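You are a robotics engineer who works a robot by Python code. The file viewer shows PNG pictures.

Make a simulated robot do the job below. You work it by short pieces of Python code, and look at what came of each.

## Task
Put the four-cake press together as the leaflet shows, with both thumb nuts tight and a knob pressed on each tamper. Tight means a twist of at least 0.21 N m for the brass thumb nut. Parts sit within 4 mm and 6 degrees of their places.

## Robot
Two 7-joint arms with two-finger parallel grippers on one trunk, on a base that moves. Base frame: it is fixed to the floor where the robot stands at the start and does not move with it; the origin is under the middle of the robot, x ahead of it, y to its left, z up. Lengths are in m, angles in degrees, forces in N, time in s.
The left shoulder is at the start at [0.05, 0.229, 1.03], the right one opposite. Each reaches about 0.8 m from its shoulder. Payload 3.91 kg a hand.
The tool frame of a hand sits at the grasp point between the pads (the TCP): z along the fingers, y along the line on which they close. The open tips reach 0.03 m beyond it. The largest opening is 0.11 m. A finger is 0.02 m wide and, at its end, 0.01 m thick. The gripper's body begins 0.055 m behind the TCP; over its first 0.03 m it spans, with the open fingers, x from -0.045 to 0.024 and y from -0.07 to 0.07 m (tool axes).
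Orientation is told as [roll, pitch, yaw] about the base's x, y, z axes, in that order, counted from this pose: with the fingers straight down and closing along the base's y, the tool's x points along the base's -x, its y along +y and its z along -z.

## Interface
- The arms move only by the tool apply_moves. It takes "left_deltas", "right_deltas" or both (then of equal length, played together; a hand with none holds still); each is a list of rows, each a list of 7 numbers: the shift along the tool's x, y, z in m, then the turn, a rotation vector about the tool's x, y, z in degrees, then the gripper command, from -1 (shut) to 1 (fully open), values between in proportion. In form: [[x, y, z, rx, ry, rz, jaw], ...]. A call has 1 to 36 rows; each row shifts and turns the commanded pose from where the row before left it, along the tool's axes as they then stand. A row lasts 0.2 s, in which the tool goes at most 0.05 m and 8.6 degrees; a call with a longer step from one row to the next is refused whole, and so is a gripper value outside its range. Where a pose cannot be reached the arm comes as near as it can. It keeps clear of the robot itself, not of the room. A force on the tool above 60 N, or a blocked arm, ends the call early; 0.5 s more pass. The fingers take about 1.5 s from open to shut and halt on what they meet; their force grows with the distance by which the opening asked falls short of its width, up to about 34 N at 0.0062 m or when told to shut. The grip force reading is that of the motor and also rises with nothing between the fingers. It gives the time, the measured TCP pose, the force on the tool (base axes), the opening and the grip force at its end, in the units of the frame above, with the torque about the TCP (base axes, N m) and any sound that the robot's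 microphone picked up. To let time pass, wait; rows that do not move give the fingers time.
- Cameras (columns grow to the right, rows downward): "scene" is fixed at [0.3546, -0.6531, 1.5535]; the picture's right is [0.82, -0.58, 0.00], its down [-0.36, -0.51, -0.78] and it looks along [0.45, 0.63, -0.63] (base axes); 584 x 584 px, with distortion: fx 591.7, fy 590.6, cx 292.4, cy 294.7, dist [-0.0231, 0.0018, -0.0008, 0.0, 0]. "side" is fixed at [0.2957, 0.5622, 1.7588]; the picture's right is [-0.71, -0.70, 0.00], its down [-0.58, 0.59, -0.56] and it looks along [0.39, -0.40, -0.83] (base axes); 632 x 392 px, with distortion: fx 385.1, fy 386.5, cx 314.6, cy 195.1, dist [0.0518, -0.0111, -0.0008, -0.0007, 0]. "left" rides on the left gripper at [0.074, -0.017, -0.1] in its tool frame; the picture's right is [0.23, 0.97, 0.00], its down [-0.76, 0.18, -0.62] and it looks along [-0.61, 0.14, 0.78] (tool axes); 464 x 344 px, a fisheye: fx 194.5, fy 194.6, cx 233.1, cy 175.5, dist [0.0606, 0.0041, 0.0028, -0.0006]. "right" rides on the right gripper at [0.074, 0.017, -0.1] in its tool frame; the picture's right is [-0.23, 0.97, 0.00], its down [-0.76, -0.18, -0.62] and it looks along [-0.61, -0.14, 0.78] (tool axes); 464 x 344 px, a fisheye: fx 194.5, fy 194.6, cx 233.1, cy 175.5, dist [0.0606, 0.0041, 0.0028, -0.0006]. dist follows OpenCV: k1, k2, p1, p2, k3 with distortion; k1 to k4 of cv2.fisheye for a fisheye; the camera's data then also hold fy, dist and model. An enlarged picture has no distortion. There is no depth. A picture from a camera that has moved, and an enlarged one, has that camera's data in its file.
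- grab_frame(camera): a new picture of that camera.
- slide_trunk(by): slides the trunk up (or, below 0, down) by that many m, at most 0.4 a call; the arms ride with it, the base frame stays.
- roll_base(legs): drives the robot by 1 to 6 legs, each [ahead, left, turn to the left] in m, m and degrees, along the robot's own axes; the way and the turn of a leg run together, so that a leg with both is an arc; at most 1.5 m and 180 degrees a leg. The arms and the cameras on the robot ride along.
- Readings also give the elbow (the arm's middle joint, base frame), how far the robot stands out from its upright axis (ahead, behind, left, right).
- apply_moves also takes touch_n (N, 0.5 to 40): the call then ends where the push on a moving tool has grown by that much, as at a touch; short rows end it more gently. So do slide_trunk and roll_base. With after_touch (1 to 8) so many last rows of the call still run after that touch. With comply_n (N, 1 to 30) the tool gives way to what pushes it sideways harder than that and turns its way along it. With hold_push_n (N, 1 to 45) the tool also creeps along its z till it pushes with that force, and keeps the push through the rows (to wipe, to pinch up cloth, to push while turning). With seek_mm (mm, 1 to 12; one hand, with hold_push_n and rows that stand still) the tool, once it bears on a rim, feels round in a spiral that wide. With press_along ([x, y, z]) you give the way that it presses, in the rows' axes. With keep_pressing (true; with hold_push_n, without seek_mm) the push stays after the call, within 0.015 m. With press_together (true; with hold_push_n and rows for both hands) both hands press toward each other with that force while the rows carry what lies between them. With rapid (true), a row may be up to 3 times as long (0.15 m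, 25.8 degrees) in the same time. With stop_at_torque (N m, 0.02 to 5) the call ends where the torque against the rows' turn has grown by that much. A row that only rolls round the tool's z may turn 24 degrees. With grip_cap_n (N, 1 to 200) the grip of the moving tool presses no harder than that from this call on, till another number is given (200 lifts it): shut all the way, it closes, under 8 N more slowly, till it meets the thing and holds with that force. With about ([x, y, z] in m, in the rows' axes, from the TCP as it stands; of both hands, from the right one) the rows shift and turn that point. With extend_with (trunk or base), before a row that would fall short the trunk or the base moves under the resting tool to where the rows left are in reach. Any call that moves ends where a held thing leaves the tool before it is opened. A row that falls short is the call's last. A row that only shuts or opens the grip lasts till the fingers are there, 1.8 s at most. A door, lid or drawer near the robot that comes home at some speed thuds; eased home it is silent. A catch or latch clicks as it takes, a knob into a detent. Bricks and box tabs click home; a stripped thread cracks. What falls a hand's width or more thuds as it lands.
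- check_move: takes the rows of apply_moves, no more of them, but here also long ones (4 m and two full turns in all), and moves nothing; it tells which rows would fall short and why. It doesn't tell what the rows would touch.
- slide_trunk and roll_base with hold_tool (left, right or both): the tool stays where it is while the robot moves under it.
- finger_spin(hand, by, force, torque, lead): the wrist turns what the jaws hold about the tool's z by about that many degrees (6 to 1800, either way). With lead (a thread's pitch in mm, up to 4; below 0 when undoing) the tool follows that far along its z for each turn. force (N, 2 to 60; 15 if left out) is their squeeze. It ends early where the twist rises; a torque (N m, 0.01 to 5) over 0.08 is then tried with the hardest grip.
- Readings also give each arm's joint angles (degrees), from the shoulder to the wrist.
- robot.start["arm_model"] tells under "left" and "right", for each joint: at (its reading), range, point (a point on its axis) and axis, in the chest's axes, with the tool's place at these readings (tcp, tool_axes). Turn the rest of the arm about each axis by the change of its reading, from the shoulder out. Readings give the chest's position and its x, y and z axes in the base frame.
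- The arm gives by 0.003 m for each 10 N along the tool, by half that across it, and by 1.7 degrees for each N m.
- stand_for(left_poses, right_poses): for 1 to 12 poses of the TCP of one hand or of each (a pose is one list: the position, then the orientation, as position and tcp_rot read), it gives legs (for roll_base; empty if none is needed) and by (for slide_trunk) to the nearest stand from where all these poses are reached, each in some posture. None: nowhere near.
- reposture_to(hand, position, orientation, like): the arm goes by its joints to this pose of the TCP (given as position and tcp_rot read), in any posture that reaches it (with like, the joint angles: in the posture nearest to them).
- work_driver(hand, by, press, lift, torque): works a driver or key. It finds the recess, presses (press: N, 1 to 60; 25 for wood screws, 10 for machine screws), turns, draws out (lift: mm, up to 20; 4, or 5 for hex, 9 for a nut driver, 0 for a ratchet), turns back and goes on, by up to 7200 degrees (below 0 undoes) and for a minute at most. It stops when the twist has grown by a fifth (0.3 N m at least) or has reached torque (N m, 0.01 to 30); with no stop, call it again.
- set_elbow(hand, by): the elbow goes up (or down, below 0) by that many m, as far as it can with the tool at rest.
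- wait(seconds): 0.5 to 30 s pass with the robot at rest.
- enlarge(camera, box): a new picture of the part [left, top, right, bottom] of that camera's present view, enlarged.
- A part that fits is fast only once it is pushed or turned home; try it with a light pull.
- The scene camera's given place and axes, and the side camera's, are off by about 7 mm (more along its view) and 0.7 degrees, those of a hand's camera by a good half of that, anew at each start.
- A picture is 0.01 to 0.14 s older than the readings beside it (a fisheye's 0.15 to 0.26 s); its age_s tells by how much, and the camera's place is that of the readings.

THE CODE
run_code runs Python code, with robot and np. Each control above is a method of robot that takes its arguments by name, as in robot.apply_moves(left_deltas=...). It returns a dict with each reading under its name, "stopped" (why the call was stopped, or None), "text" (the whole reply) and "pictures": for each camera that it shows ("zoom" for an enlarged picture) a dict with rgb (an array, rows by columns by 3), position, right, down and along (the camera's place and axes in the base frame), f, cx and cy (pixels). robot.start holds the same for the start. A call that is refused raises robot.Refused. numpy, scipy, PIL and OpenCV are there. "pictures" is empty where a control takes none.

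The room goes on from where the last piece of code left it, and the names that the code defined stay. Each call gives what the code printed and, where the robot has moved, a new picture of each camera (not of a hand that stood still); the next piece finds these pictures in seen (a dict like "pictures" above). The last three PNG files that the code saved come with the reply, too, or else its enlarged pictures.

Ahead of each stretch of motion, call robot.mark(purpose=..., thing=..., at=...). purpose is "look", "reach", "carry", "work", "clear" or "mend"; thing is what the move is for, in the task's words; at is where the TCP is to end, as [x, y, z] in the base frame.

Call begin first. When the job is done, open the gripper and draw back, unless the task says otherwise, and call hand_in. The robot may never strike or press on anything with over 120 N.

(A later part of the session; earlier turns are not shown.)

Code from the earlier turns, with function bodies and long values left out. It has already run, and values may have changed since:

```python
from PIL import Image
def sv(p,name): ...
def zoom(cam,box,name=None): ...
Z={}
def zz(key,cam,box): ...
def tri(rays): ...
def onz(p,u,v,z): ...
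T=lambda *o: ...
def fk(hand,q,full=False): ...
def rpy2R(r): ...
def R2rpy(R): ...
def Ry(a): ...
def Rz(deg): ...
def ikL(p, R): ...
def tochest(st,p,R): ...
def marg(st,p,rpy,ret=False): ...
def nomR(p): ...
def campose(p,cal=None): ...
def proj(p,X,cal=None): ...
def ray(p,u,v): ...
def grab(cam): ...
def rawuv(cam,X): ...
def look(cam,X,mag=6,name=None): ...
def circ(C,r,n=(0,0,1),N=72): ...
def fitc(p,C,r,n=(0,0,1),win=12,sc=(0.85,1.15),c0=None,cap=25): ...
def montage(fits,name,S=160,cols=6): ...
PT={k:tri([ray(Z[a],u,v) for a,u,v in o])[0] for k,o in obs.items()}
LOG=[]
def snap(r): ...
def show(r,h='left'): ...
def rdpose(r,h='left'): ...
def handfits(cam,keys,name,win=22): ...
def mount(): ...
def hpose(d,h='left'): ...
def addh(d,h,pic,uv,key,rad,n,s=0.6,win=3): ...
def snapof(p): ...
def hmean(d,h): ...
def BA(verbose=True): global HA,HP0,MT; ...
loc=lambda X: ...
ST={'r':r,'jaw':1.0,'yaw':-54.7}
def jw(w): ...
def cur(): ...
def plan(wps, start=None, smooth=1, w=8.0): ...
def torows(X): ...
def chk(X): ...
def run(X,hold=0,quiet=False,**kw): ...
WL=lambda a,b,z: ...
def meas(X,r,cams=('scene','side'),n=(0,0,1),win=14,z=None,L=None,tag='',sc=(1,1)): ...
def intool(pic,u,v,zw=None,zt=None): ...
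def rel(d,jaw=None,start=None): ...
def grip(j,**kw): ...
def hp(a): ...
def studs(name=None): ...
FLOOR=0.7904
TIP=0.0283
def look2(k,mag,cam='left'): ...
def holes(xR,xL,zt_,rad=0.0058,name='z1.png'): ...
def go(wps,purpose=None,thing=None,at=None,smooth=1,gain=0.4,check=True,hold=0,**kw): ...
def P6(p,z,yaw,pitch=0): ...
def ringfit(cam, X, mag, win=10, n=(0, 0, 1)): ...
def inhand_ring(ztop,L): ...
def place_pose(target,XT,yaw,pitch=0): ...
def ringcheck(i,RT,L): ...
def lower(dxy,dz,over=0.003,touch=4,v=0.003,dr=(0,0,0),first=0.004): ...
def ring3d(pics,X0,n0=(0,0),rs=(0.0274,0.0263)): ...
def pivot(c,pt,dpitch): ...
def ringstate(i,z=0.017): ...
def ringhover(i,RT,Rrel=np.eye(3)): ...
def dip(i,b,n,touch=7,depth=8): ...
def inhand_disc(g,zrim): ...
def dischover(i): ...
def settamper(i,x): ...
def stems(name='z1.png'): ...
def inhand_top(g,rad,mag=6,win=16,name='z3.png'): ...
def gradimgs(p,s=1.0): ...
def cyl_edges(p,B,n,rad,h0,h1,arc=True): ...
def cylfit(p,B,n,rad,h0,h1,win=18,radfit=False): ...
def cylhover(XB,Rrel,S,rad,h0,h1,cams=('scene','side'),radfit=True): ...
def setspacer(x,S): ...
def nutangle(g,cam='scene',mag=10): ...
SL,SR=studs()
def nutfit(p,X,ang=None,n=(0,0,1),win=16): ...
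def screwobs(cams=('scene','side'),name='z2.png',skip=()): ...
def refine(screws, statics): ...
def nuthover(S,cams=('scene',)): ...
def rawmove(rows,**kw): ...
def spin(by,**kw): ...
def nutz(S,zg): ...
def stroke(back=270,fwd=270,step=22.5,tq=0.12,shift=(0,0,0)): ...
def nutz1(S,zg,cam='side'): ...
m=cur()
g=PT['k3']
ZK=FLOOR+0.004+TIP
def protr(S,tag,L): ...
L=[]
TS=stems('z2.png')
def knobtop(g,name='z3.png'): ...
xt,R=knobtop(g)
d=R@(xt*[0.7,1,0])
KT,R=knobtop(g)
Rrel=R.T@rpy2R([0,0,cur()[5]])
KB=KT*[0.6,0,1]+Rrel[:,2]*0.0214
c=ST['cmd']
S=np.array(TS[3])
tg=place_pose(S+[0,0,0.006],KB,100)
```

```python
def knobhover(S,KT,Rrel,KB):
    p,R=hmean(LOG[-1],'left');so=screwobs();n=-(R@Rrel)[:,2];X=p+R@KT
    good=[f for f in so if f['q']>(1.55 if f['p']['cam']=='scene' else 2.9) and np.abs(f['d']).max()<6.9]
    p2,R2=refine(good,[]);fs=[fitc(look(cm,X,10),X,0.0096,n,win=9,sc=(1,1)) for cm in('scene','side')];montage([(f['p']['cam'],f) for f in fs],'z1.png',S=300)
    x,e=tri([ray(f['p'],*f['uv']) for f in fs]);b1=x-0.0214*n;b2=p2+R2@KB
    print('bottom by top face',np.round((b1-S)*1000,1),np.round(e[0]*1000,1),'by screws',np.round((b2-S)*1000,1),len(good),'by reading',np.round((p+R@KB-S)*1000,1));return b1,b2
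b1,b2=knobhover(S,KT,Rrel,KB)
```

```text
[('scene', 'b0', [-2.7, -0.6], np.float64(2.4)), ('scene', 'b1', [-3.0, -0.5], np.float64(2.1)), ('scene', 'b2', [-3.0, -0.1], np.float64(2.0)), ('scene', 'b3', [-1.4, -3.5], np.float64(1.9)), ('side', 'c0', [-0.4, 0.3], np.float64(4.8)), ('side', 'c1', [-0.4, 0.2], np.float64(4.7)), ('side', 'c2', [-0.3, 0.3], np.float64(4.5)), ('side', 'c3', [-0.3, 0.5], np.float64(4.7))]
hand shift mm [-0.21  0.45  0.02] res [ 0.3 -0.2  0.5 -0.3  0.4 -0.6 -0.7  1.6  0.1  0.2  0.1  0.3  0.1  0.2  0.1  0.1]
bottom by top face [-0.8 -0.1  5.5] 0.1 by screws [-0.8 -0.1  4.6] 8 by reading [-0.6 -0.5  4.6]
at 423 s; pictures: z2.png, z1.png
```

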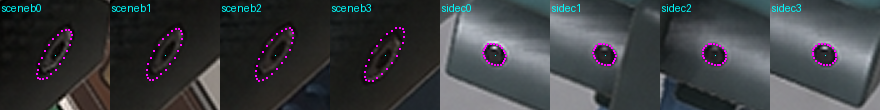

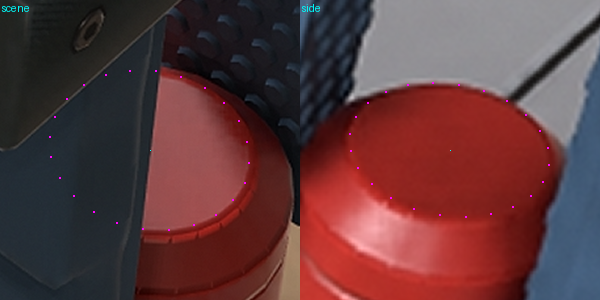

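```python
def knobdown(b,S,touch=4):
    c=ST['cmd'].copy();z0=cur()[2];c1=c+np.r_[(S-b)[:2],-0.002,0,0,0];c2=c1.copy();c2[2]=c[2]-(b[2]-S[2])-0.019
    r=go([(c1,None,.002),(c2,None,.002)],smooth=0,check=False,gain=0.2,touch_n=touch);dep=(z0-cur()[2])-(b[2]-S[2]);print('depth on stem mm',round(dep*1000,1));return dep
dep=knobdown((b1+b2)/2,S)
```

```text
["left joints allow a turn about the tool's z of: [190.0, -150.0]", 'heard: snap', "stopped in row 13 (left hand): the force on the tool changed by as much as was asked; the commanded pose now lies on the row's line, as far along as the tool got"]
t 426.5 stop stopped in row 13 (left hand): the force on the tool changed by as much as was asked; the commanded pose now lies on the row's line, as far along as the tool got pos [ 0.7033 -0.3154  0.9424] rot [0.0, -0.1, 99.8] F [-0.3, -0.2, 0.8] T [-0.03, -0.08, -0.02] w 0.0263 gf 34.6 q [85.6, 27.2, -81.5, 70.1, -95.9, 94.7, 17.0] el [0.7223, -0.0151, 1.1076] chest [0.2401, 0.0529, 1.1284]
   err [-1.21  0.2  -0.01 -0.07 -0.05 -0.16]
depth on stem mm 11.7
at 426 s; pictures: scene, left, side
```

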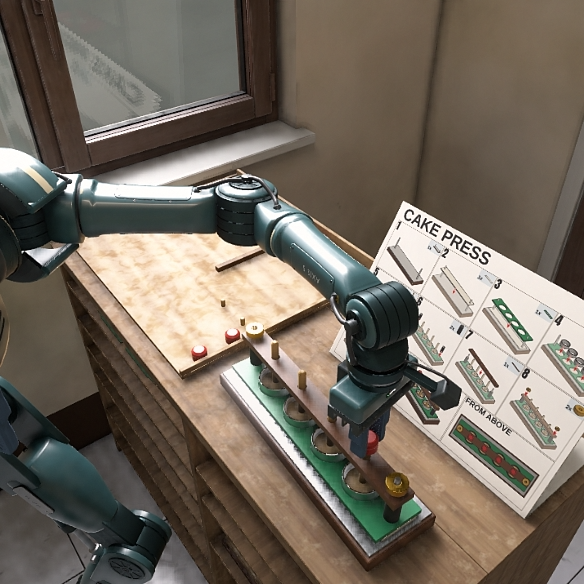

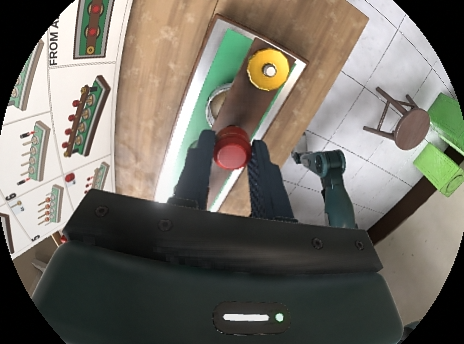

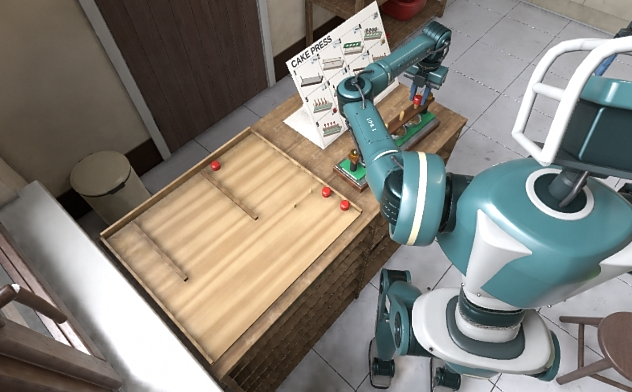

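```python
def ktop(S,zg,L=None,tag=''):
    X=np.r_[S[:2],zg];fs=[fitc(look(cm,X,10),X,0.0096,win=9,sc=(1,1)) for cm in('scene','side')]
    if L is not None: L+=[(tag+f['p']['cam'],f) for f in fs]
    x,e=tri([ray(f['p'],*f['uv']) for f in fs]);print(tag,'knob top',x,np.round((x-S)*1000,1),round(e[0]*1000,1));return x
L=[];k0=ktop(S,0.932,L,'before ')
robot.mark(purpose='work',thing='knob',at=[float(S[0]),float(S[1]),0.941])
r=rawmove([[0,0,0,0,0,0,-1]]*5,hold_push_n=15);k1_=ktop(S,0.932,L,'after ');montage(L,'z1.png',S=220);print(r['text'][-400:])
```

```text
before  knob top [ 0.7037 -0.316   0.9319] [-0.2  0.   9.3] 0.0
t 427.6 stop None pos [ 0.703  -0.3151  0.9422] rot [-0.1, 0.3, 99.8] F [0.4, 0.9, 14.9] T [0.1, -0.04, 0.01] w 0.0263 gf 34.0 q [85.5, 27.3, -81.5, 70.2, -96.1, 94.4, 17.0] el [0.7198, -0.0165, 1.1071] chest [0.239, 0.0539, 1.1291]
    ["left joints allow a turn about the tool's z of: [190.0, -150.0]"]
after  knob top [ 0.7034 -0.3158  0.9317] [-0.5  0.2  9.1] 0.0
.7, -87.3, 96.9, -53.7, 115.5, -117.6]
right_elbow: [0.0214, -0.3794, 1.2855]
left joints allow a turn about the tool's z of: [190.0, -150.0]
trunk travel left (down, up): [-0.348, 0.155]
robot x, y, heading: [0.2424, 0.0514, -54.8]
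stands out: [0.665, 0.295, 0.421, 0.492]
chest position: [0.239, 0.0539, 1.1291]
chest axes: [[0.576, -0.8175, 0.0015], [0.8175, 0.576, 0.0004], [-0.0012, 0.001, 1.0]]
at 428 s; pictures: scene, side, z1.png
```

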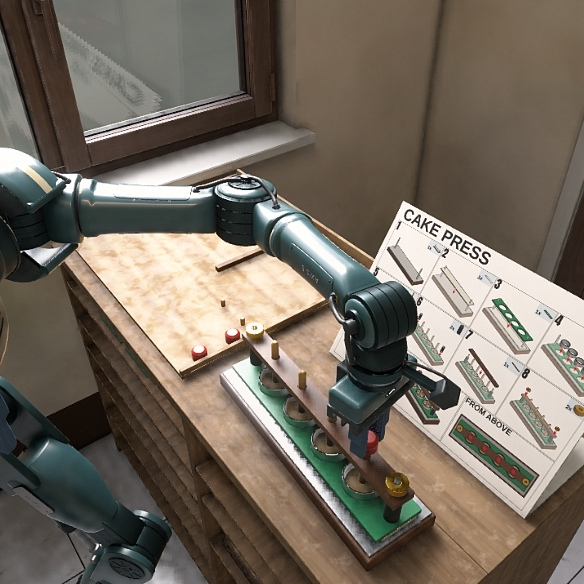

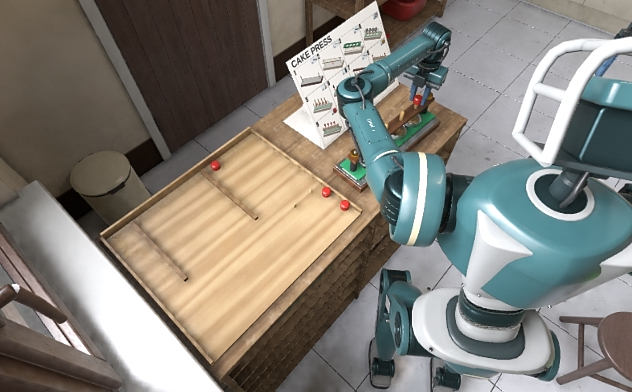

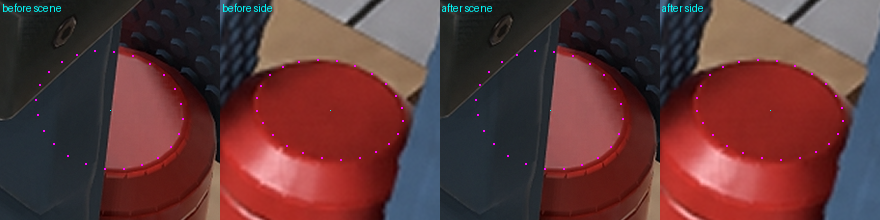

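```python
D3=np.r_[S[:2],0.8328];a0=look('scene',D3,8);s0=look('side',D3,8)
r=rawmove([[0,0,-0.004,0,0,0,-1],[0,0,-0.004,0,0,0,-1]],touch_n=25)
k2_=ktop(S,0.935);a1=look('scene',D3,8);s1=look('side',D3,8)
Image.fromarray(np.hstack([a0['rgb'],a1['rgb']])).save('z1.png');Image.fromarray(np.hstack([s0['rgb'],s1['rgb']])).save('z2.png')
```

```text
t 428.4 stop None pos [ 0.7034 -0.3151  0.9424] rot [0.1, 0.2, 99.8] F [-1.4, -0.4, 1.7] T [-0.09, -0.03, 0.02] w 0.0263 gf 34.4 q [85.6, 27.4, -81.4, 70.3, -95.9, 94.6, 17.0] el [0.722, -0.0162, 1.1082] chest [0.2397, 0.0531, 1.1273]
    ["left joints allow a turn about the tool's z of: [190.0, -150.0]"]
 knob top [ 0.7045 -0.3159  0.9319] [0.6 0.1 9.3] 0.5
at 428 s; pictures: scene, side, z1.png, z2.png
```

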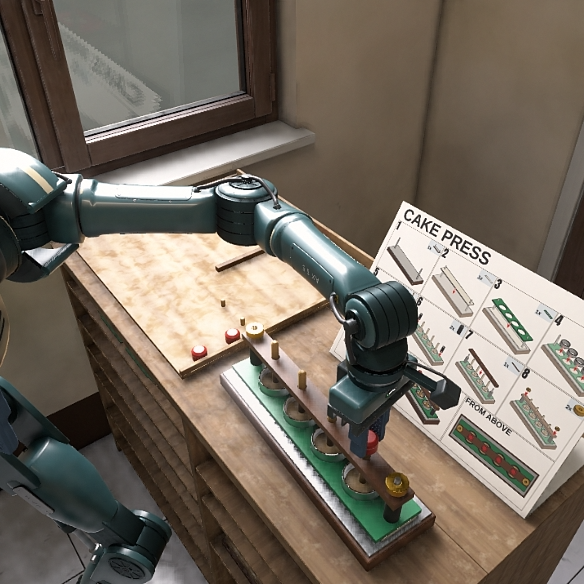

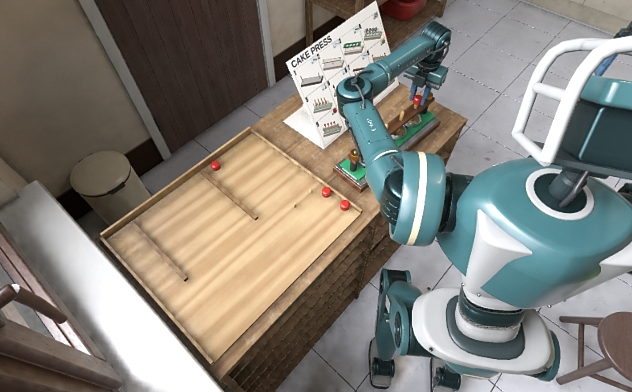

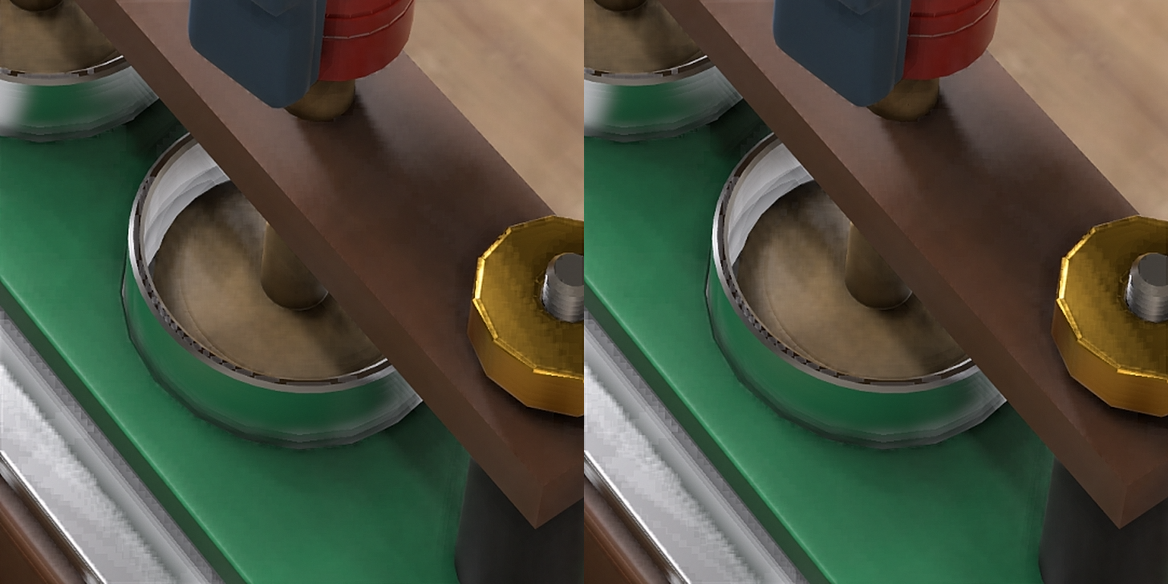

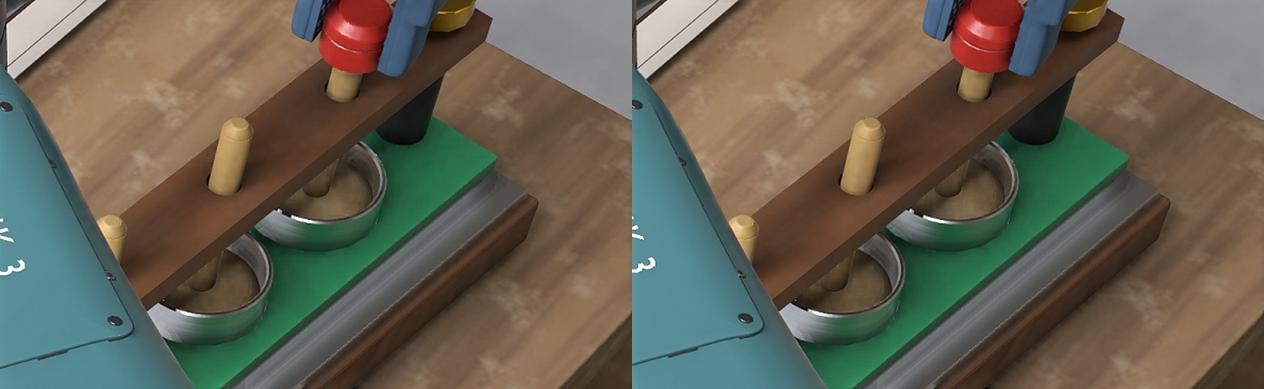

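```python
r=rawmove([[0,0,-0.0025,0,0,0,-1],[0,0,-0.0025,0,0,0,-1]],touch_n=8)
k2_=ktop(S,0.9355);a1=look('scene',D3,8);s1=look('side',D3,8)
Image.fromarray(np.hstack([a0['rgb'],a1['rgb']])).save('z1.png')
```

```text
t 429.2 stop None pos [ 0.7035 -0.3157  0.9466] rot [0.0, 0.0, 99.8] F [-1.4, 1.0, 0.1] T [0.02, 0.0, 0.03] w 0.0263 gf 33.8 q [85.9, 27.3, -81.3, 70.2, -95.7, 95.2, 17.0] el [0.7203, -0.0181, 1.1109] chest [0.2398, 0.0532, 1.1274]
    ["left joints allow a turn about the tool's z of: [190.0, -150.0]"]
 knob top [ 0.704  -0.3154  0.9354] [ 0.1  0.6 12.8] 0.1
at 429 s; pictures: scene, left, side, z1.png
```

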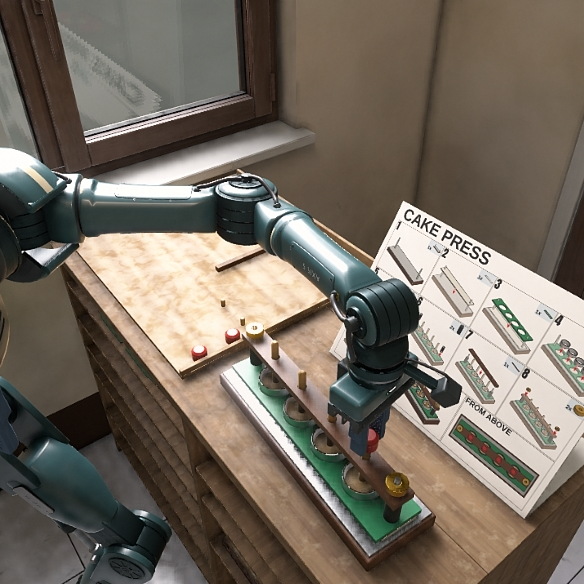

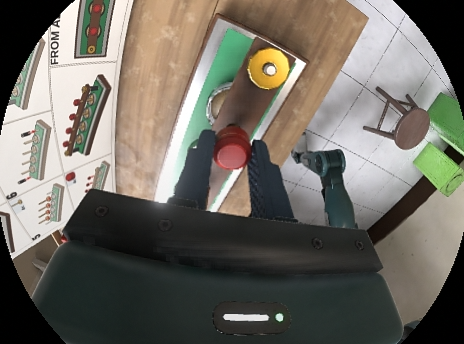

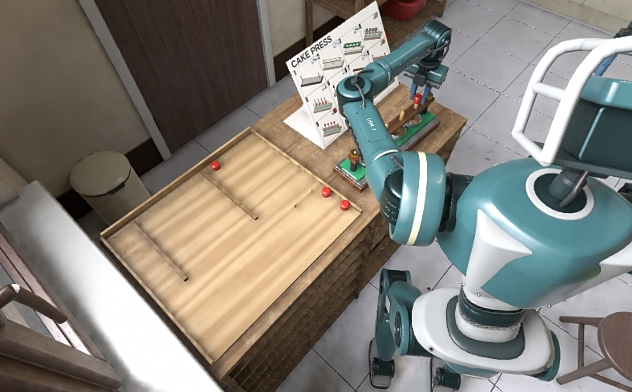

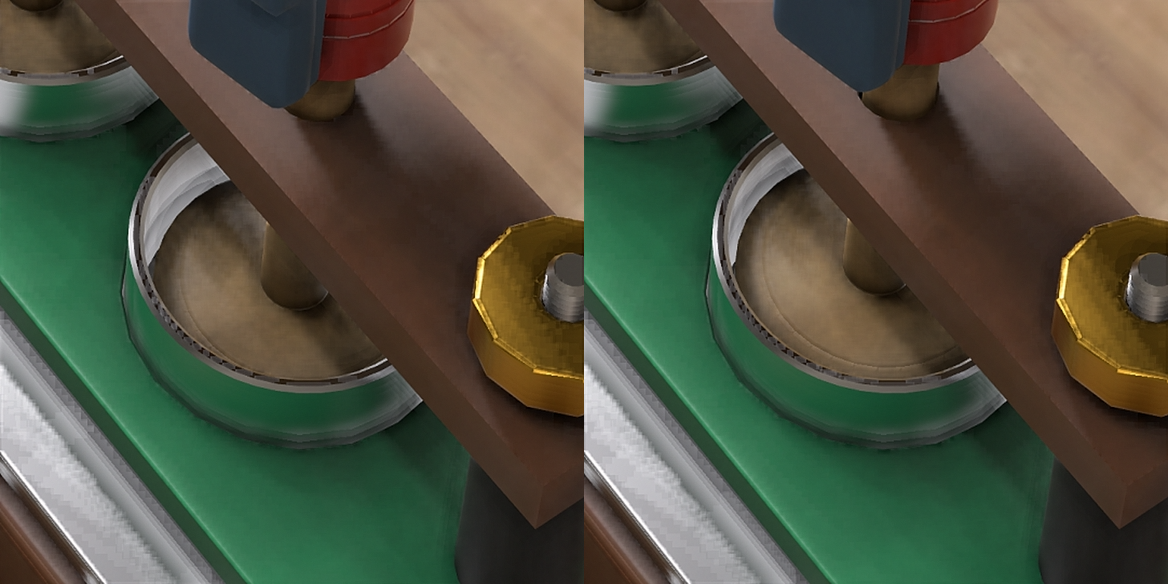

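```python
ST['cmd']=cur();c=ST['cmd']
r=go([(c-[0,0,0.006,0,0,0],None,.002)],smooth=0,check=False,gain=0.2,touch_n=3)
robot.mark(purpose='clear',thing='knob',at=[0.704,-0.316,0.975]);r=grip(jw(0.040))
g=PT['k4'];c=ST['cmd'];gp_=place_pose(g-[0,0,0.011],np.array([0,0,0.0225]),183,9);print(gp_)
r=go([(P6(c,0.975,c[5]),None,.025),([0.77,-0.18,0.978,0,0,112],None,.045),([0.86,0.08,0.965,0,3,145],None,.045),([1.02,0.228,0.90,0,9,180],None,.045),(gp_+[-0.002,0,0.035,0,0,0],None,.03),(gp_,None,.012)],'reach','knob')
xt,R=knobtop(g);TS[:3]=[meas(np.array(t),0.003,win=8,tag='t') for t in TS[:3]]
```

```text
["left joints allow a turn about the tool's z of: [190.0, -150.0]", "stopped in row 3 (left hand): the force on the tool changed by as much as was asked; the commanded pose now lies on the row's line, as far along as the tool got"]
t 430.5 stop stopped in row 3 (left hand): the force on the tool changed by as much as was asked; the commanded pose now lies on the row's line, as far along as the tool got pos [ 0.7044 -0.3156  0.9423] rot [0.0, 0.0, 99.8] F [-0.6, 0.3, 1.1] T [-0.03, 0.03, -0.01] w 0.0263 gf 34.1 q [85.6, 27.4, -81.4, 70.2, -95.9, 94.8, 17.0] el [0.7205, -0.015, 1.1098] chest [0.2398, 0.0532, 1.1274]
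   err [-0.2  -0.09 -0.01  0.01  0.02 -0.01]
t 431.0 stop None pos [ 0.7045 -0.3155  0.9424] rot [0.0, 0.0, 99.8] F [0.0, 0.0, 0.7] T [0.01, 0.02, -0.01] w 0.0404 gf 0.0 q [85.6, 27.4, -81.4, 70.2, -95.9, 94.8, 17.0] el [0.7225, -0.0171, 1.1086] chest [0.2398, 0.0532, 1.1274]
[  1.0427   0.2416   0.823    0.       9.     183.    ]
    ["left joints allow a turn about the tool's z of: [190.0, -150.0]"]
t 435.8 stop None pos [1.0401 0.2406 0.8222] rot [-0.2, 9.1, -177.1] F [-0.8, 0.6, -0.2] T [0.02, -0.01, 0.0] w 0.0404 gf 0.0 q [61.7, 85.3, -87.8, 47.1, -76.5, 61.0, 17.8] el [0.7288, 0.2895, 1.1109] chest [0.2391, 0.0529, 1.13]
   err [-2.2  -0.76 -0.4  -0.14  0.11 -0.15]
knob in tool [0.005  0.0011 0.0118] reading [ 0.004  -0.0006  0.0116]
t [ 0.7113 -0.0927  0.9227] miss [0.1 0.1]
t [ 0.7086 -0.1671  0.9227] miss [0.1 0.1]
t [ 0.7057 -0.2408  0.9227] miss [0.1 0.1]
at 436 s; pictures: scene, left, side, z3.png
```

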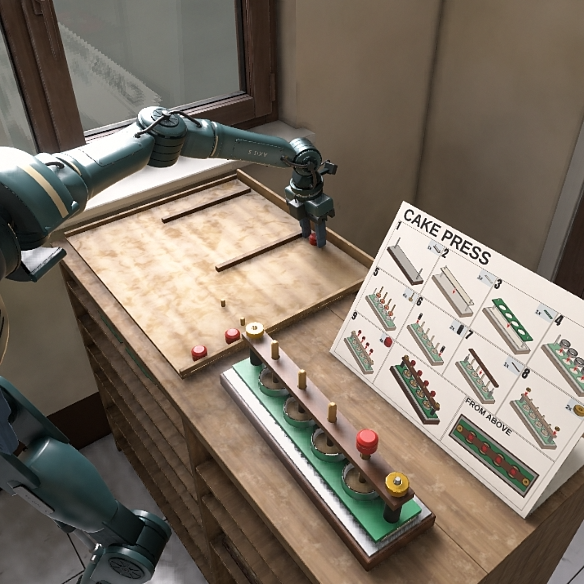

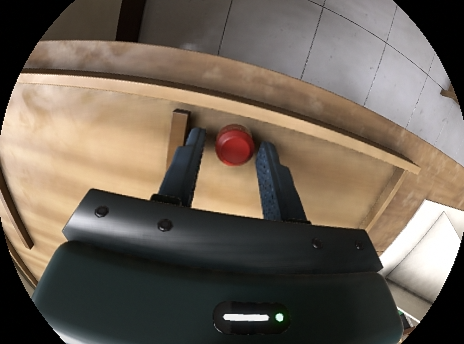

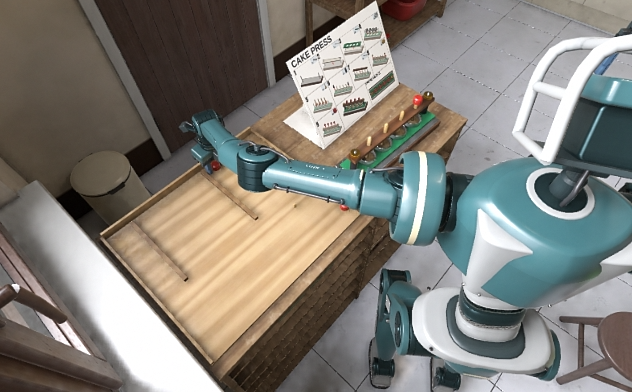

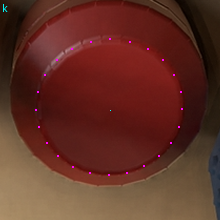

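```python
r=grip(-1);KT,R=knobtop(g);Rrel=R.T@rpy2R([0,0,cur()[5]]);KT=KT*[1,0,1]-[0.0003,0,0];KB=KT+Rrel[:,2]*0.0214
c=ST['cmd'];S=np.array(TS[2]);tg=place_pose(S+[0,0,0.006],KB,100,9)
r=go([(c+[0,0,0.027,0,0,0],None,.015),([1.01,0.222,0.905,0,9,178],None,.04),([0.86,0.08,0.968,0,9,145],None,.045),([0.76,-0.17,0.978,0,9,108],None,.045),(P6(tg,0.975,100,9),None,.03),(tg,None,.008)],'carry','knob',at=tg[:3]-[0,0,0.018])
b1,b2=knobhover(S,KT,Rrel,KB)
```

```text
t 436.6 stop None pos [1.0402 0.2406 0.8221] rot [-0.2, 9.1, -176.7] F [-0.2, 0.0, 0.9] T [-0.03, -0.04, -0.01] w 0.0266 gf 34.4 q [61.7, 85.3, -87.7, 47.1, -76.6, 61.1, 18.4] el [0.7288, 0.2895, 1.1109] chest [0.2391, 0.0529, 1.13]
knob in tool [ 0.004 -0.     0.012] reading [ 0.0037 -0.0011  0.0119]
    ["left joints allow a turn about the tool's z of: [190.0, -150.0]"]
t 440.9 stop None pos [ 0.7049 -0.2364  0.9591] rot [0.0, 9.1, 100.4] F [-0.9, -0.6, -0.4] T [0.0, 0.02, 0.02] w 0.0266 gf 34.4 q [79.5, 46.7, -72.2, 98.7, -99.5, 92.7, 25.0] el [0.7583, 0.0851, 1.0914] chest [0.2397, 0.0525, 1.1271]
   err [ 0.7  -0.82 -1.66  0.05  0.2   0.35]
[('scene', 'b0', [3.1, -3.0], np.float64(2.0)), ('scene', 'b1', [2.6, -3.5], np.float64(2.2)), ('scene', 'b2', [2.6, -3.9], np.float64(1.9)), ('scene', 'b3', [2.2, -4.0], np.float64(1.9)), ('side', 'c0', [-0.9, -1.7], np.float64(4.0)), ('side', 'c1', [-1.0, -1.8], np.float64(2.9)), ('side', 'c2', [-0.7, -2.0], np.float64(3.7)), ('side', 'c3', [-0.6, -2.3], np.float64(4.1))]
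hand shift mm [ 0.6  -0.04  0.69] res [-0.4 -0.3 -0.   0.   0.   0.2  0.3  0.2  0.1 -0.   0.1  0.  -0.   0.2 -0.1  0.3]
bottom by top face [ 1.7 -1.4  5. ] 0.1 by screws [ 1.3 -1.   5. ] 8 by reading [ 0.7 -0.9  4.4]
at 441 s; pictures: scene, left, side, z3.png, z2.png, z1.png
```

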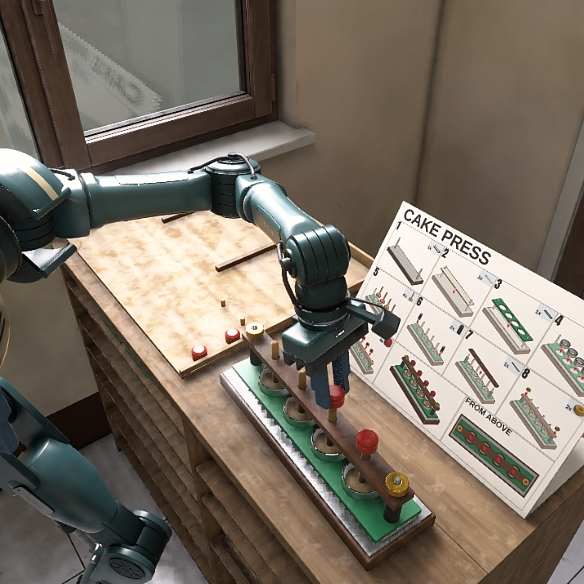

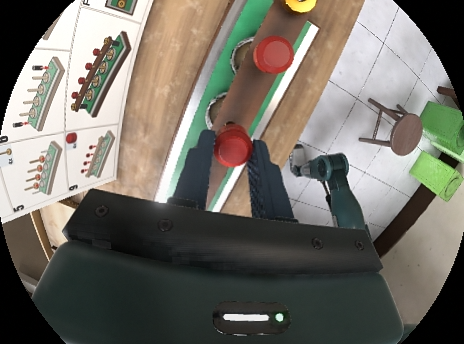

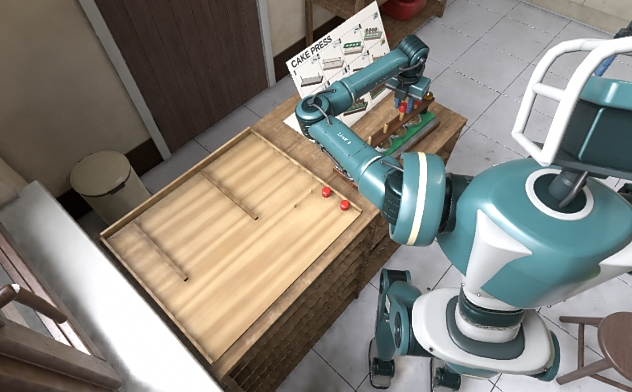

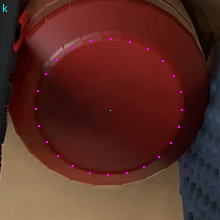

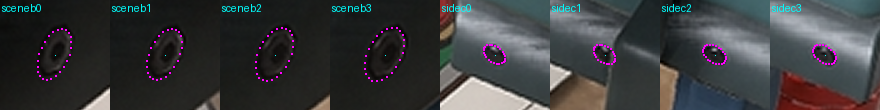

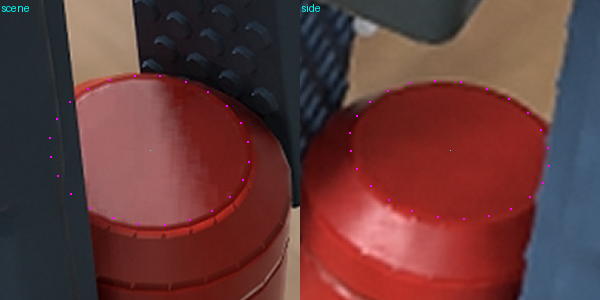

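```python
def knobdown(b,S,touch=10):
    c=ST['cmd'].copy();z0=cur()[2];c1=c+np.r_[(S-b)[:2],-0.002,0,0,0];c2=c1.copy();c2[2]=c[2]-(b[2]-S[2])-0.022
    r=go([(c1,None,.002),(c2,None,.0025)],'work','knob',at=np.r_[c1[:2],c[2]-0.017],smooth=0,check=False,gain=0.2,touch_n=touch);dep=(z0-cur()[2])-(b[2]-S[2]);print('depth on stem mm',round(dep*1000,1))
    x=ktop(S,0.932);return 'snap' in r['text'] and abs(x[2]-0.9319)<0.001
ok=knobdown((b1+b2)/2,S);print(ok)
```

```text
["left joints allow a turn about the tool's z of: [190.0, -150.0]", 'heard: snap', "stopped in row 12 (left hand): the force on the tool changed by as much as was asked; the commanded pose now lies on the row's line, as far along as the tool got"]
t 443.9 stop stopped in row 12 (left hand): the force on the tool changed by as much as was asked; the commanded pose now lies on the row's line, as far along as the tool got pos [ 0.704  -0.235   0.9428] rot [0.2, 9.3, 100.4] F [0.4, -0.4, 0.5] T [-0.02, -0.04, 0.0] w 0.0266 gf 33.4 q [77.6, 47.2, -72.8, 99.5, -101.0, 90.8, 25.3] el [0.7569, 0.0864, 1.0865] chest [0.2395, 0.0526, 1.127]
   err [-0.1  -0.1  -0.02  0.14  0.18  0.28]
depth on stem mm 11.2
 knob top [ 0.7064 -0.2406  0.9312] [0.8 0.3 8.5] 0.0
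True
at 444 s; pictures: scene, left, side, 1248_zoom.png, 1249_zoom.png
```

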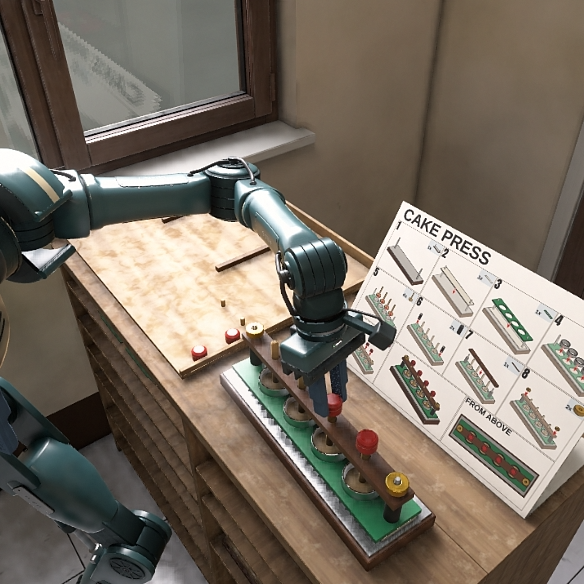

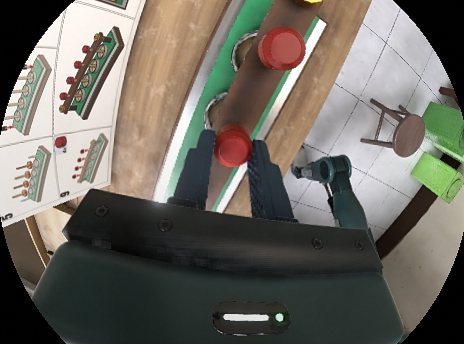

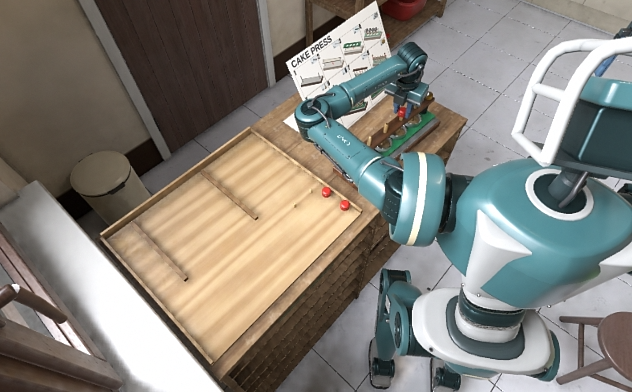

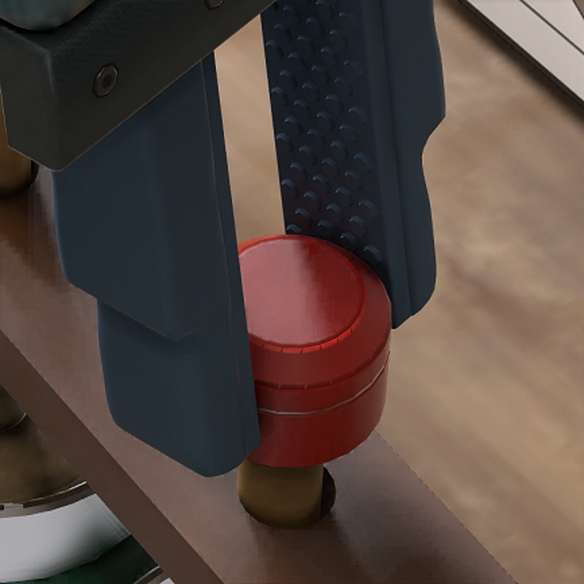

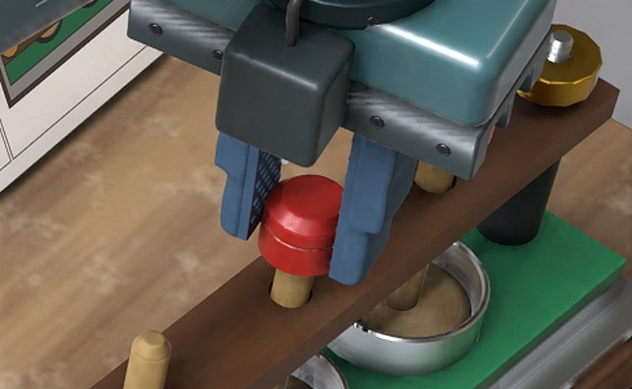

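```python
robot.mark(purpose='clear',thing='knob',at=[0.705,-0.236,0.975]);r=grip(jw(0.039))
g=PT['k2'];c=ST['cmd']
r=go([(P6(c,0.975,c[5],7),None,.025),([0.745,-0.10,0.975,0,2,102],None,.045),([0.745,0.045,0.935,0,0,102],None,.045),(P6(g,0.88,102),None,.035),(P6(g,0.85,102),None,.02),(P6(g+[0,0.001,0],ZK+0.0005,102),None,.011)],'reach','knob')
xt,R=knobtop(g)
```

```text
t 444.5 stop None pos [ 0.704  -0.2341  0.941 ] rot [0.2, 9.3, 100.4] F [0.2, -0.4, 0.5] T [0.0, 0.0, 0.02] w 0.0386 gf 0.0 q [77.5, 47.2, -72.9, 99.5, -101.1, 90.7, 25.4] el [0.7594, 0.0831, 1.0851] chest [0.2396, 0.0525, 1.1271]
    ["left joints allow a turn about the tool's z of: [180.0, -160.0]"]
t 447.9 stop None pos [0.7259 0.0737 0.8209] rot [0.0, 0.0, 102.1] F [0.2, 0.9, 0.1] T [-0.01, 0.02, -0.03] w 0.0386 gf 0.1 q [58.7, 99.2, -87.4, 128.2, -104.5, 65.0, 9.2] el [0.6947, 0.3421, 1.1436] chest [0.2409, 0.0515, 1.127]
   err [-0.58  0.75 -2.12  0.07 -0.04  0.07]
knob in tool [0.0031 0.     0.0094] reading [ 0.0018 -0.0002  0.0094]
at 448 s; pictures: scene, left, side, z3.png
```

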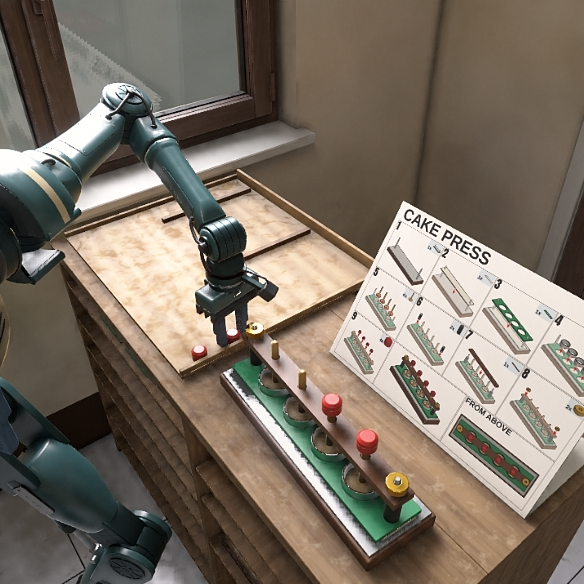

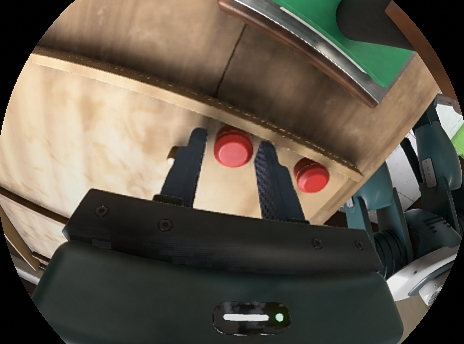

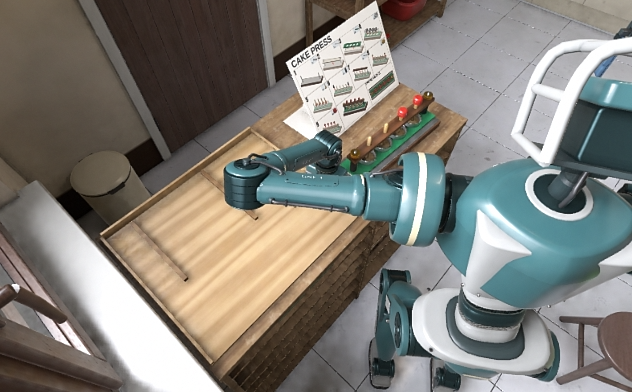

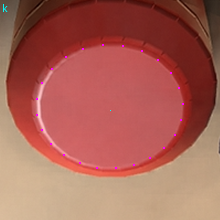

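```python
r=grip(-1);KT,R=knobtop(g);Rrel=R.T@rpy2R([0,0,cur()[5]]);KT=KT*[1,0,1]-[0.0004,0,0];KB=KT+Rrel[:,2]*0.0214
c=ST['cmd'];S=np.array(TS[1]);tg=place_pose(S+[0,0,0.007],KB,100)
r=go([(c+[0,0,0.028,0,0,0],None,.015),([0.742,0.05,0.935,0,0,102],None,.04),([0.752,-0.04,0.975,0,0,101],None,.04),([0.728,-0.14,0.978,0,0,100],None,.04),(P6(tg,0.975,100),None,.02),(tg,None,.008)],'carry','knob',at=tg[:3]-[0,0,0.018])
b1,b2=knobhover(S,KT,Rrel,KB)
```

```text
t 448.7 stop None pos [0.7256 0.074  0.8227] rot [0.0, 0.0, 102.1] F [-0.6, -0.2, -0.1] T [-0.01, 0.01, 0.01] w 0.0268 gf 33.8 q [58.8, 99.3, -87.3, 128.3, -104.3, 65.2, 9.2] el [0.6929, 0.3438, 1.1426] chest [0.2409, 0.0515, 1.1269]
knob in tool [ 0.0014 -0.0001  0.011 ] reading [ 0.0013 -0.0004  0.011 ]
    ["left joints allow a turn about the tool's z of: [190.0, -150.0]"]
t 451.8 stop None pos [ 0.7081 -0.1673  0.9621] rot [-0.1, -0.2, 100.0] F [0.2, -0.3, -0.3] T [0.0, 0.03, 0.05] w 0.0268 gf 34.2 q [78.3, 54.1, -70.6, 105.4, -94.0, 101.5, 24.7] el [0.7629, 0.1255, 1.0941] chest [0.2404, 0.053, 1.1273]
   err [ 0.04 -0.59  0.2  -0.01 -0.23  0.06]
[('scene', 'b0', [0.7, 0.3], np.float64(2.3)), ('scene', 'b1', [0.7, 0.3], np.float64(2.3)), ('scene', 'b2', [1.2, 0.1], np.float64(2.2)), ('scene', 'b3', [1.3, -0.1], np.float64(2.1)), ('side', 'c0', [-3.5, 1.2], np.float64(4.4)), ('side', 'c1', [-4.0, 1.2], np.float64(3.5)), ('side', 'c2', [-3.5, 0.9], np.float64(4.4)), ('side', 'c3', [-3.4, 0.8], np.float64(4.7))]
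hand shift mm [ 0.83  0.67 -0.89] res [ 0.1 -0.2  0.2 -0.2  0.  -0.2  0.1 -0.1  0.6  0.1  0.9  0.1  0.5  0.3  0.4  0.3]
bottom by top face [ 1.2 -0.6  7.2] 0.0 by screws [0.9 0.2 6.3] 8 by reading [ 0.  -0.5  7.2]
at 452 s; pictures: scene, left, side, z3.png, z2.png, z1.png
```

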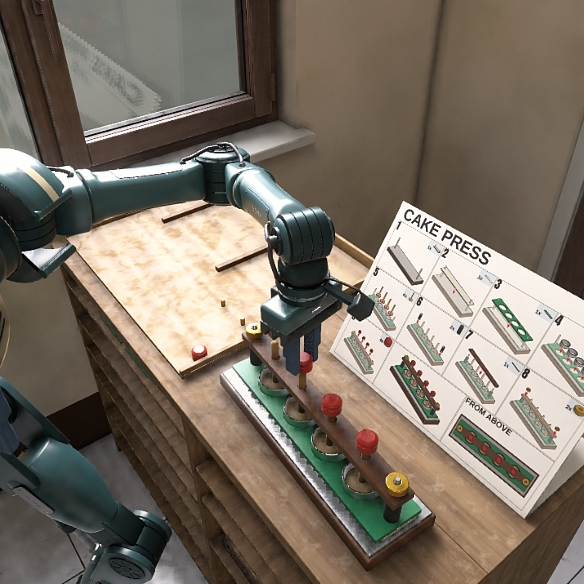

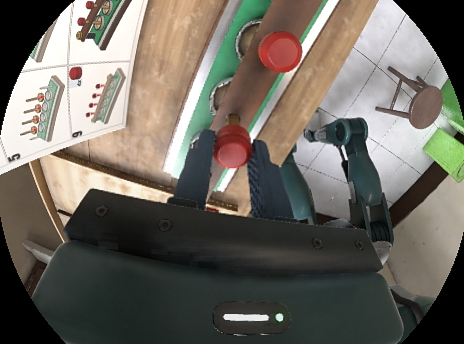

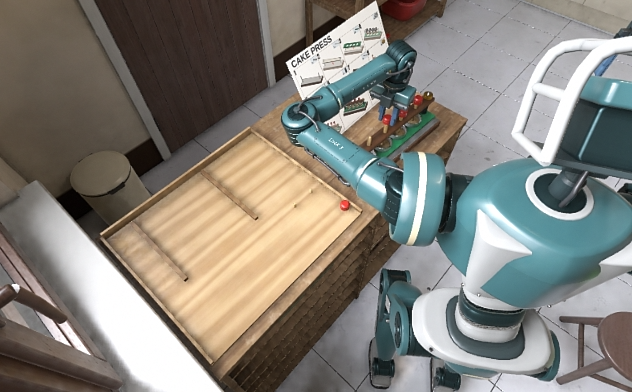

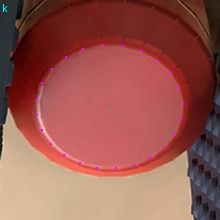

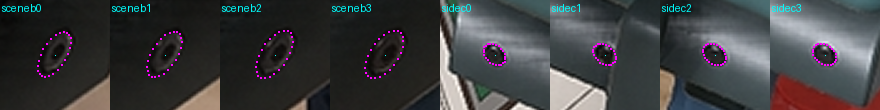

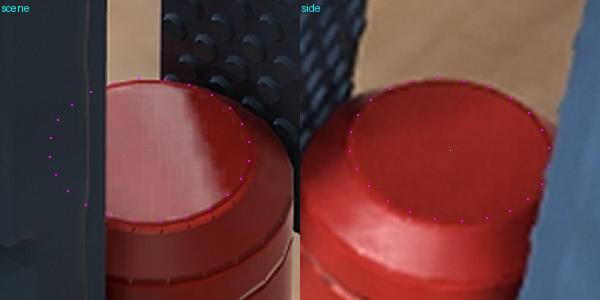

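```python
ok=knobdown((b1+b2)/2,S);print(ok);assert ok
robot.mark(purpose='clear',thing='knob',at=[0.708,-0.167,0.975]);r=grip(jw(0.039))
g=PT['k1'];c=ST['cmd']
r=go([(P6(c,0.975,c[5]),None,.025),([0.715,-0.06,0.975,0,0,95],None,.04),([0.712,0.02,0.955,0,0,90],None,.04),([0.68,0.066,0.885,0,0,87],None,.035),(P6(g+[0.001,0,0],0.852,87),None,.025),(P6(g,ZK+0.001,87),None,.011)],'reach','knob')
xt,R=knobtop(g)
```

```text
["left joints allow a turn about the tool's z of: [190.0, -150.0]", 'heard: snap', "stopped in row 12 (left hand): the force on the tool changed by as much as was asked; the commanded pose now lies on the row's line, as far along as the tool got"]
t 454.7 stop stopped in row 12 (left hand): the force on the tool changed by as much as was asked; the commanded pose now lies on the row's line, as far along as the tool got pos [ 0.7069 -0.166   0.9426] rot [-0.1, -0.1, 100.0] F [0.2, 0.2, 1.4] T [-0.03, 0.02, -0.02] w 0.0268 gf 34.4 q [76.1, 54.3, -71.4, 105.8, -95.8, 99.2, 24.7] el [0.7621, 0.1246, 1.088] chest [0.2403, 0.053, 1.1272]
   err [-0.24  0.2  -0.02 -0.03 -0.02 -0.03]
depth on stem mm 13.1
 knob top [ 0.7084 -0.1679  0.9319] [-0.1 -0.8  9.2] 0.1
True
t 455.2 stop None pos [ 0.7095 -0.1662  0.9418] rot [-0.1, -0.2, 100.0] F [-0.5, -0.2, 0.0] T [0.0, 0.01, 0.01] w 0.0387 gf 0.0 q [76.0, 54.3, -71.4, 105.8, -95.9, 99.2, 24.6] el [0.7639, 0.1246, 1.0861] chest [0.2404, 0.053, 1.1273]
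    ["left joints allow a turn about the tool's z of: [180.0, -160.0]"]
t 458.4 stop None pos [0.6547 0.0694 0.8235] rot [0.1, 0.2, 87.1] F [0.0, 1.1, 0.4] T [-0.01, -0.02, -0.01] w 0.0387 gf 0.0 q [52.5, 98.0, -85.9, 140.8, -113.8, 65.6, 10.1] el [0.6998, 0.3368, 1.145] chest [0.2404, 0.053, 1.1273]
   err [-0.11  0.01 -0.54  0.1   0.19  0.1 ]
knob in tool [0.0008 0.0006 0.0114] reading [-0.     -0.0001  0.0114]
at 458 s; pictures: scene, left, side, z3.png
```

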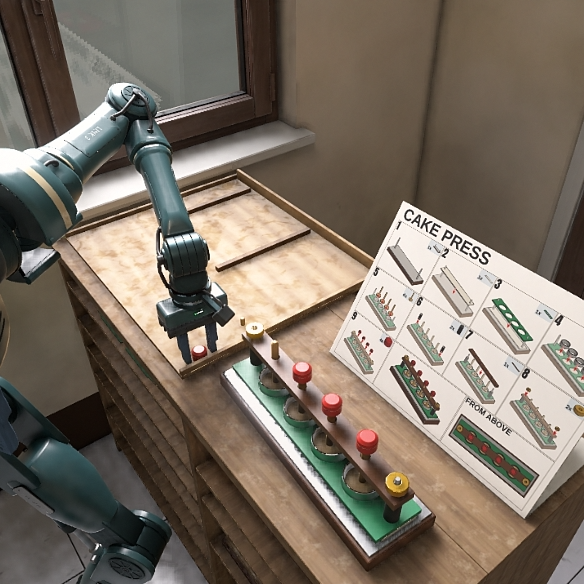

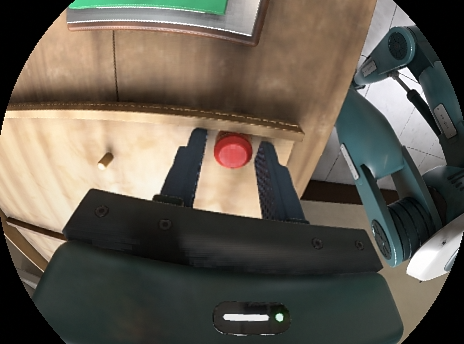

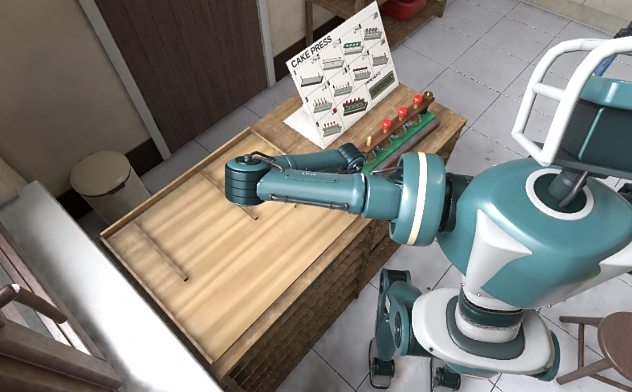

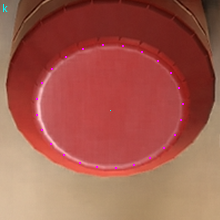

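```python
r=grip(-1);KT,R=knobtop(g);Rrel=R.T@rpy2R([0,0,cur()[5]]);KT=KT*[1,0,1]-[0.0003,0,0];KB=KT+Rrel[:,2]*0.0214
c=ST['cmd'];S=np.array(TS[0]);tg=place_pose(S+[0,0,0.007],KB,100)
r=go([(c+[0.001,0,0.028,0,0,0],None,.015),([0.682,0.066,0.89,0,0,88],None,.03),([0.712,0.025,0.965,0,0,93],None,.035),([0.713,-0.06,0.98,0,0,99],None,.035),(P6(tg,0.976,100),None,.02),(tg,None,.008)],'carry','knob',at=tg[:3]-[0,0,0.018])
b1,b2=knobhover(S,KT,Rrel,KB)
```

```text
t 459.2 stop None pos [0.6549 0.0696 0.8235] rot [0.1, 0.2, 87.1] F [-0.4, 0.6, 0.0] T [-0.02, -0.02, 0.0] w 0.0265 gf 34.1 q [52.5, 98.1, -85.9, 140.8, -113.7, 65.6, 10.0] el [0.6998, 0.3368, 1.145] chest [0.2404, 0.053, 1.1273]
knob in tool [-0.0004 -0.0001  0.0115] reading [0.0001 0.0001 0.0115]
    ["left joints allow a turn about the tool's z of: [190.0, -150.0]"]
t 462.2 stop None pos [ 0.7132 -0.0946  0.9614] rot [0.0, -0.1, 100.1] F [-0.2, 0.4, 0.4] T [-0.01, -0.01, 0.01] w 0.0265 gf 34.4 q [72.9, 67.6, -65.6, 117.4, -91.8, 100.7, 23.2] el [0.7581, 0.1957, 1.0961] chest [0.2389, 0.0523, 1.1288]
   err [ 1.95 -0.92 -1.51 -0.02 -0.16  0.1 ]
[('scene', 'b0', [-4.1, 0.3], np.float64(2.1)), ('scene', 'b1', [-4.1, 0.4], np.float64(2.2)), ('scene', 'b2', [-3.9, 0.1], np.float64(2.2)), ('scene', 'b3', [-3.9, 0.0], np.float64(2.0)), ('side', 'c0', [-0.2, 0.9], np.float64(4.5)), ('side', 'c1', [-3.0, -7.3], np.float64(3.4)), ('side', 'c2', [0.1, 0.5], np.float64(4.3)), ('side', 'c3', [0.1, 0.8], np.float64(4.7))]
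hand shift mm [-0.67  0.5  -0.01] res [ 0.4 -0.2  0.4 -0.3  0.2 -0.1  0.1 -0.   0.4  0.3  0.2  0.6  0.2  0.4]
bottom by top face [ 1.6 -0.9  5.9] 0.0 by screws [ 1.3 -0.3  5.5] 7 by reading [ 1.9 -0.8  5.5]
at 462 s; pictures: scene, left, side, z3.png, z2.png, z1.png
```

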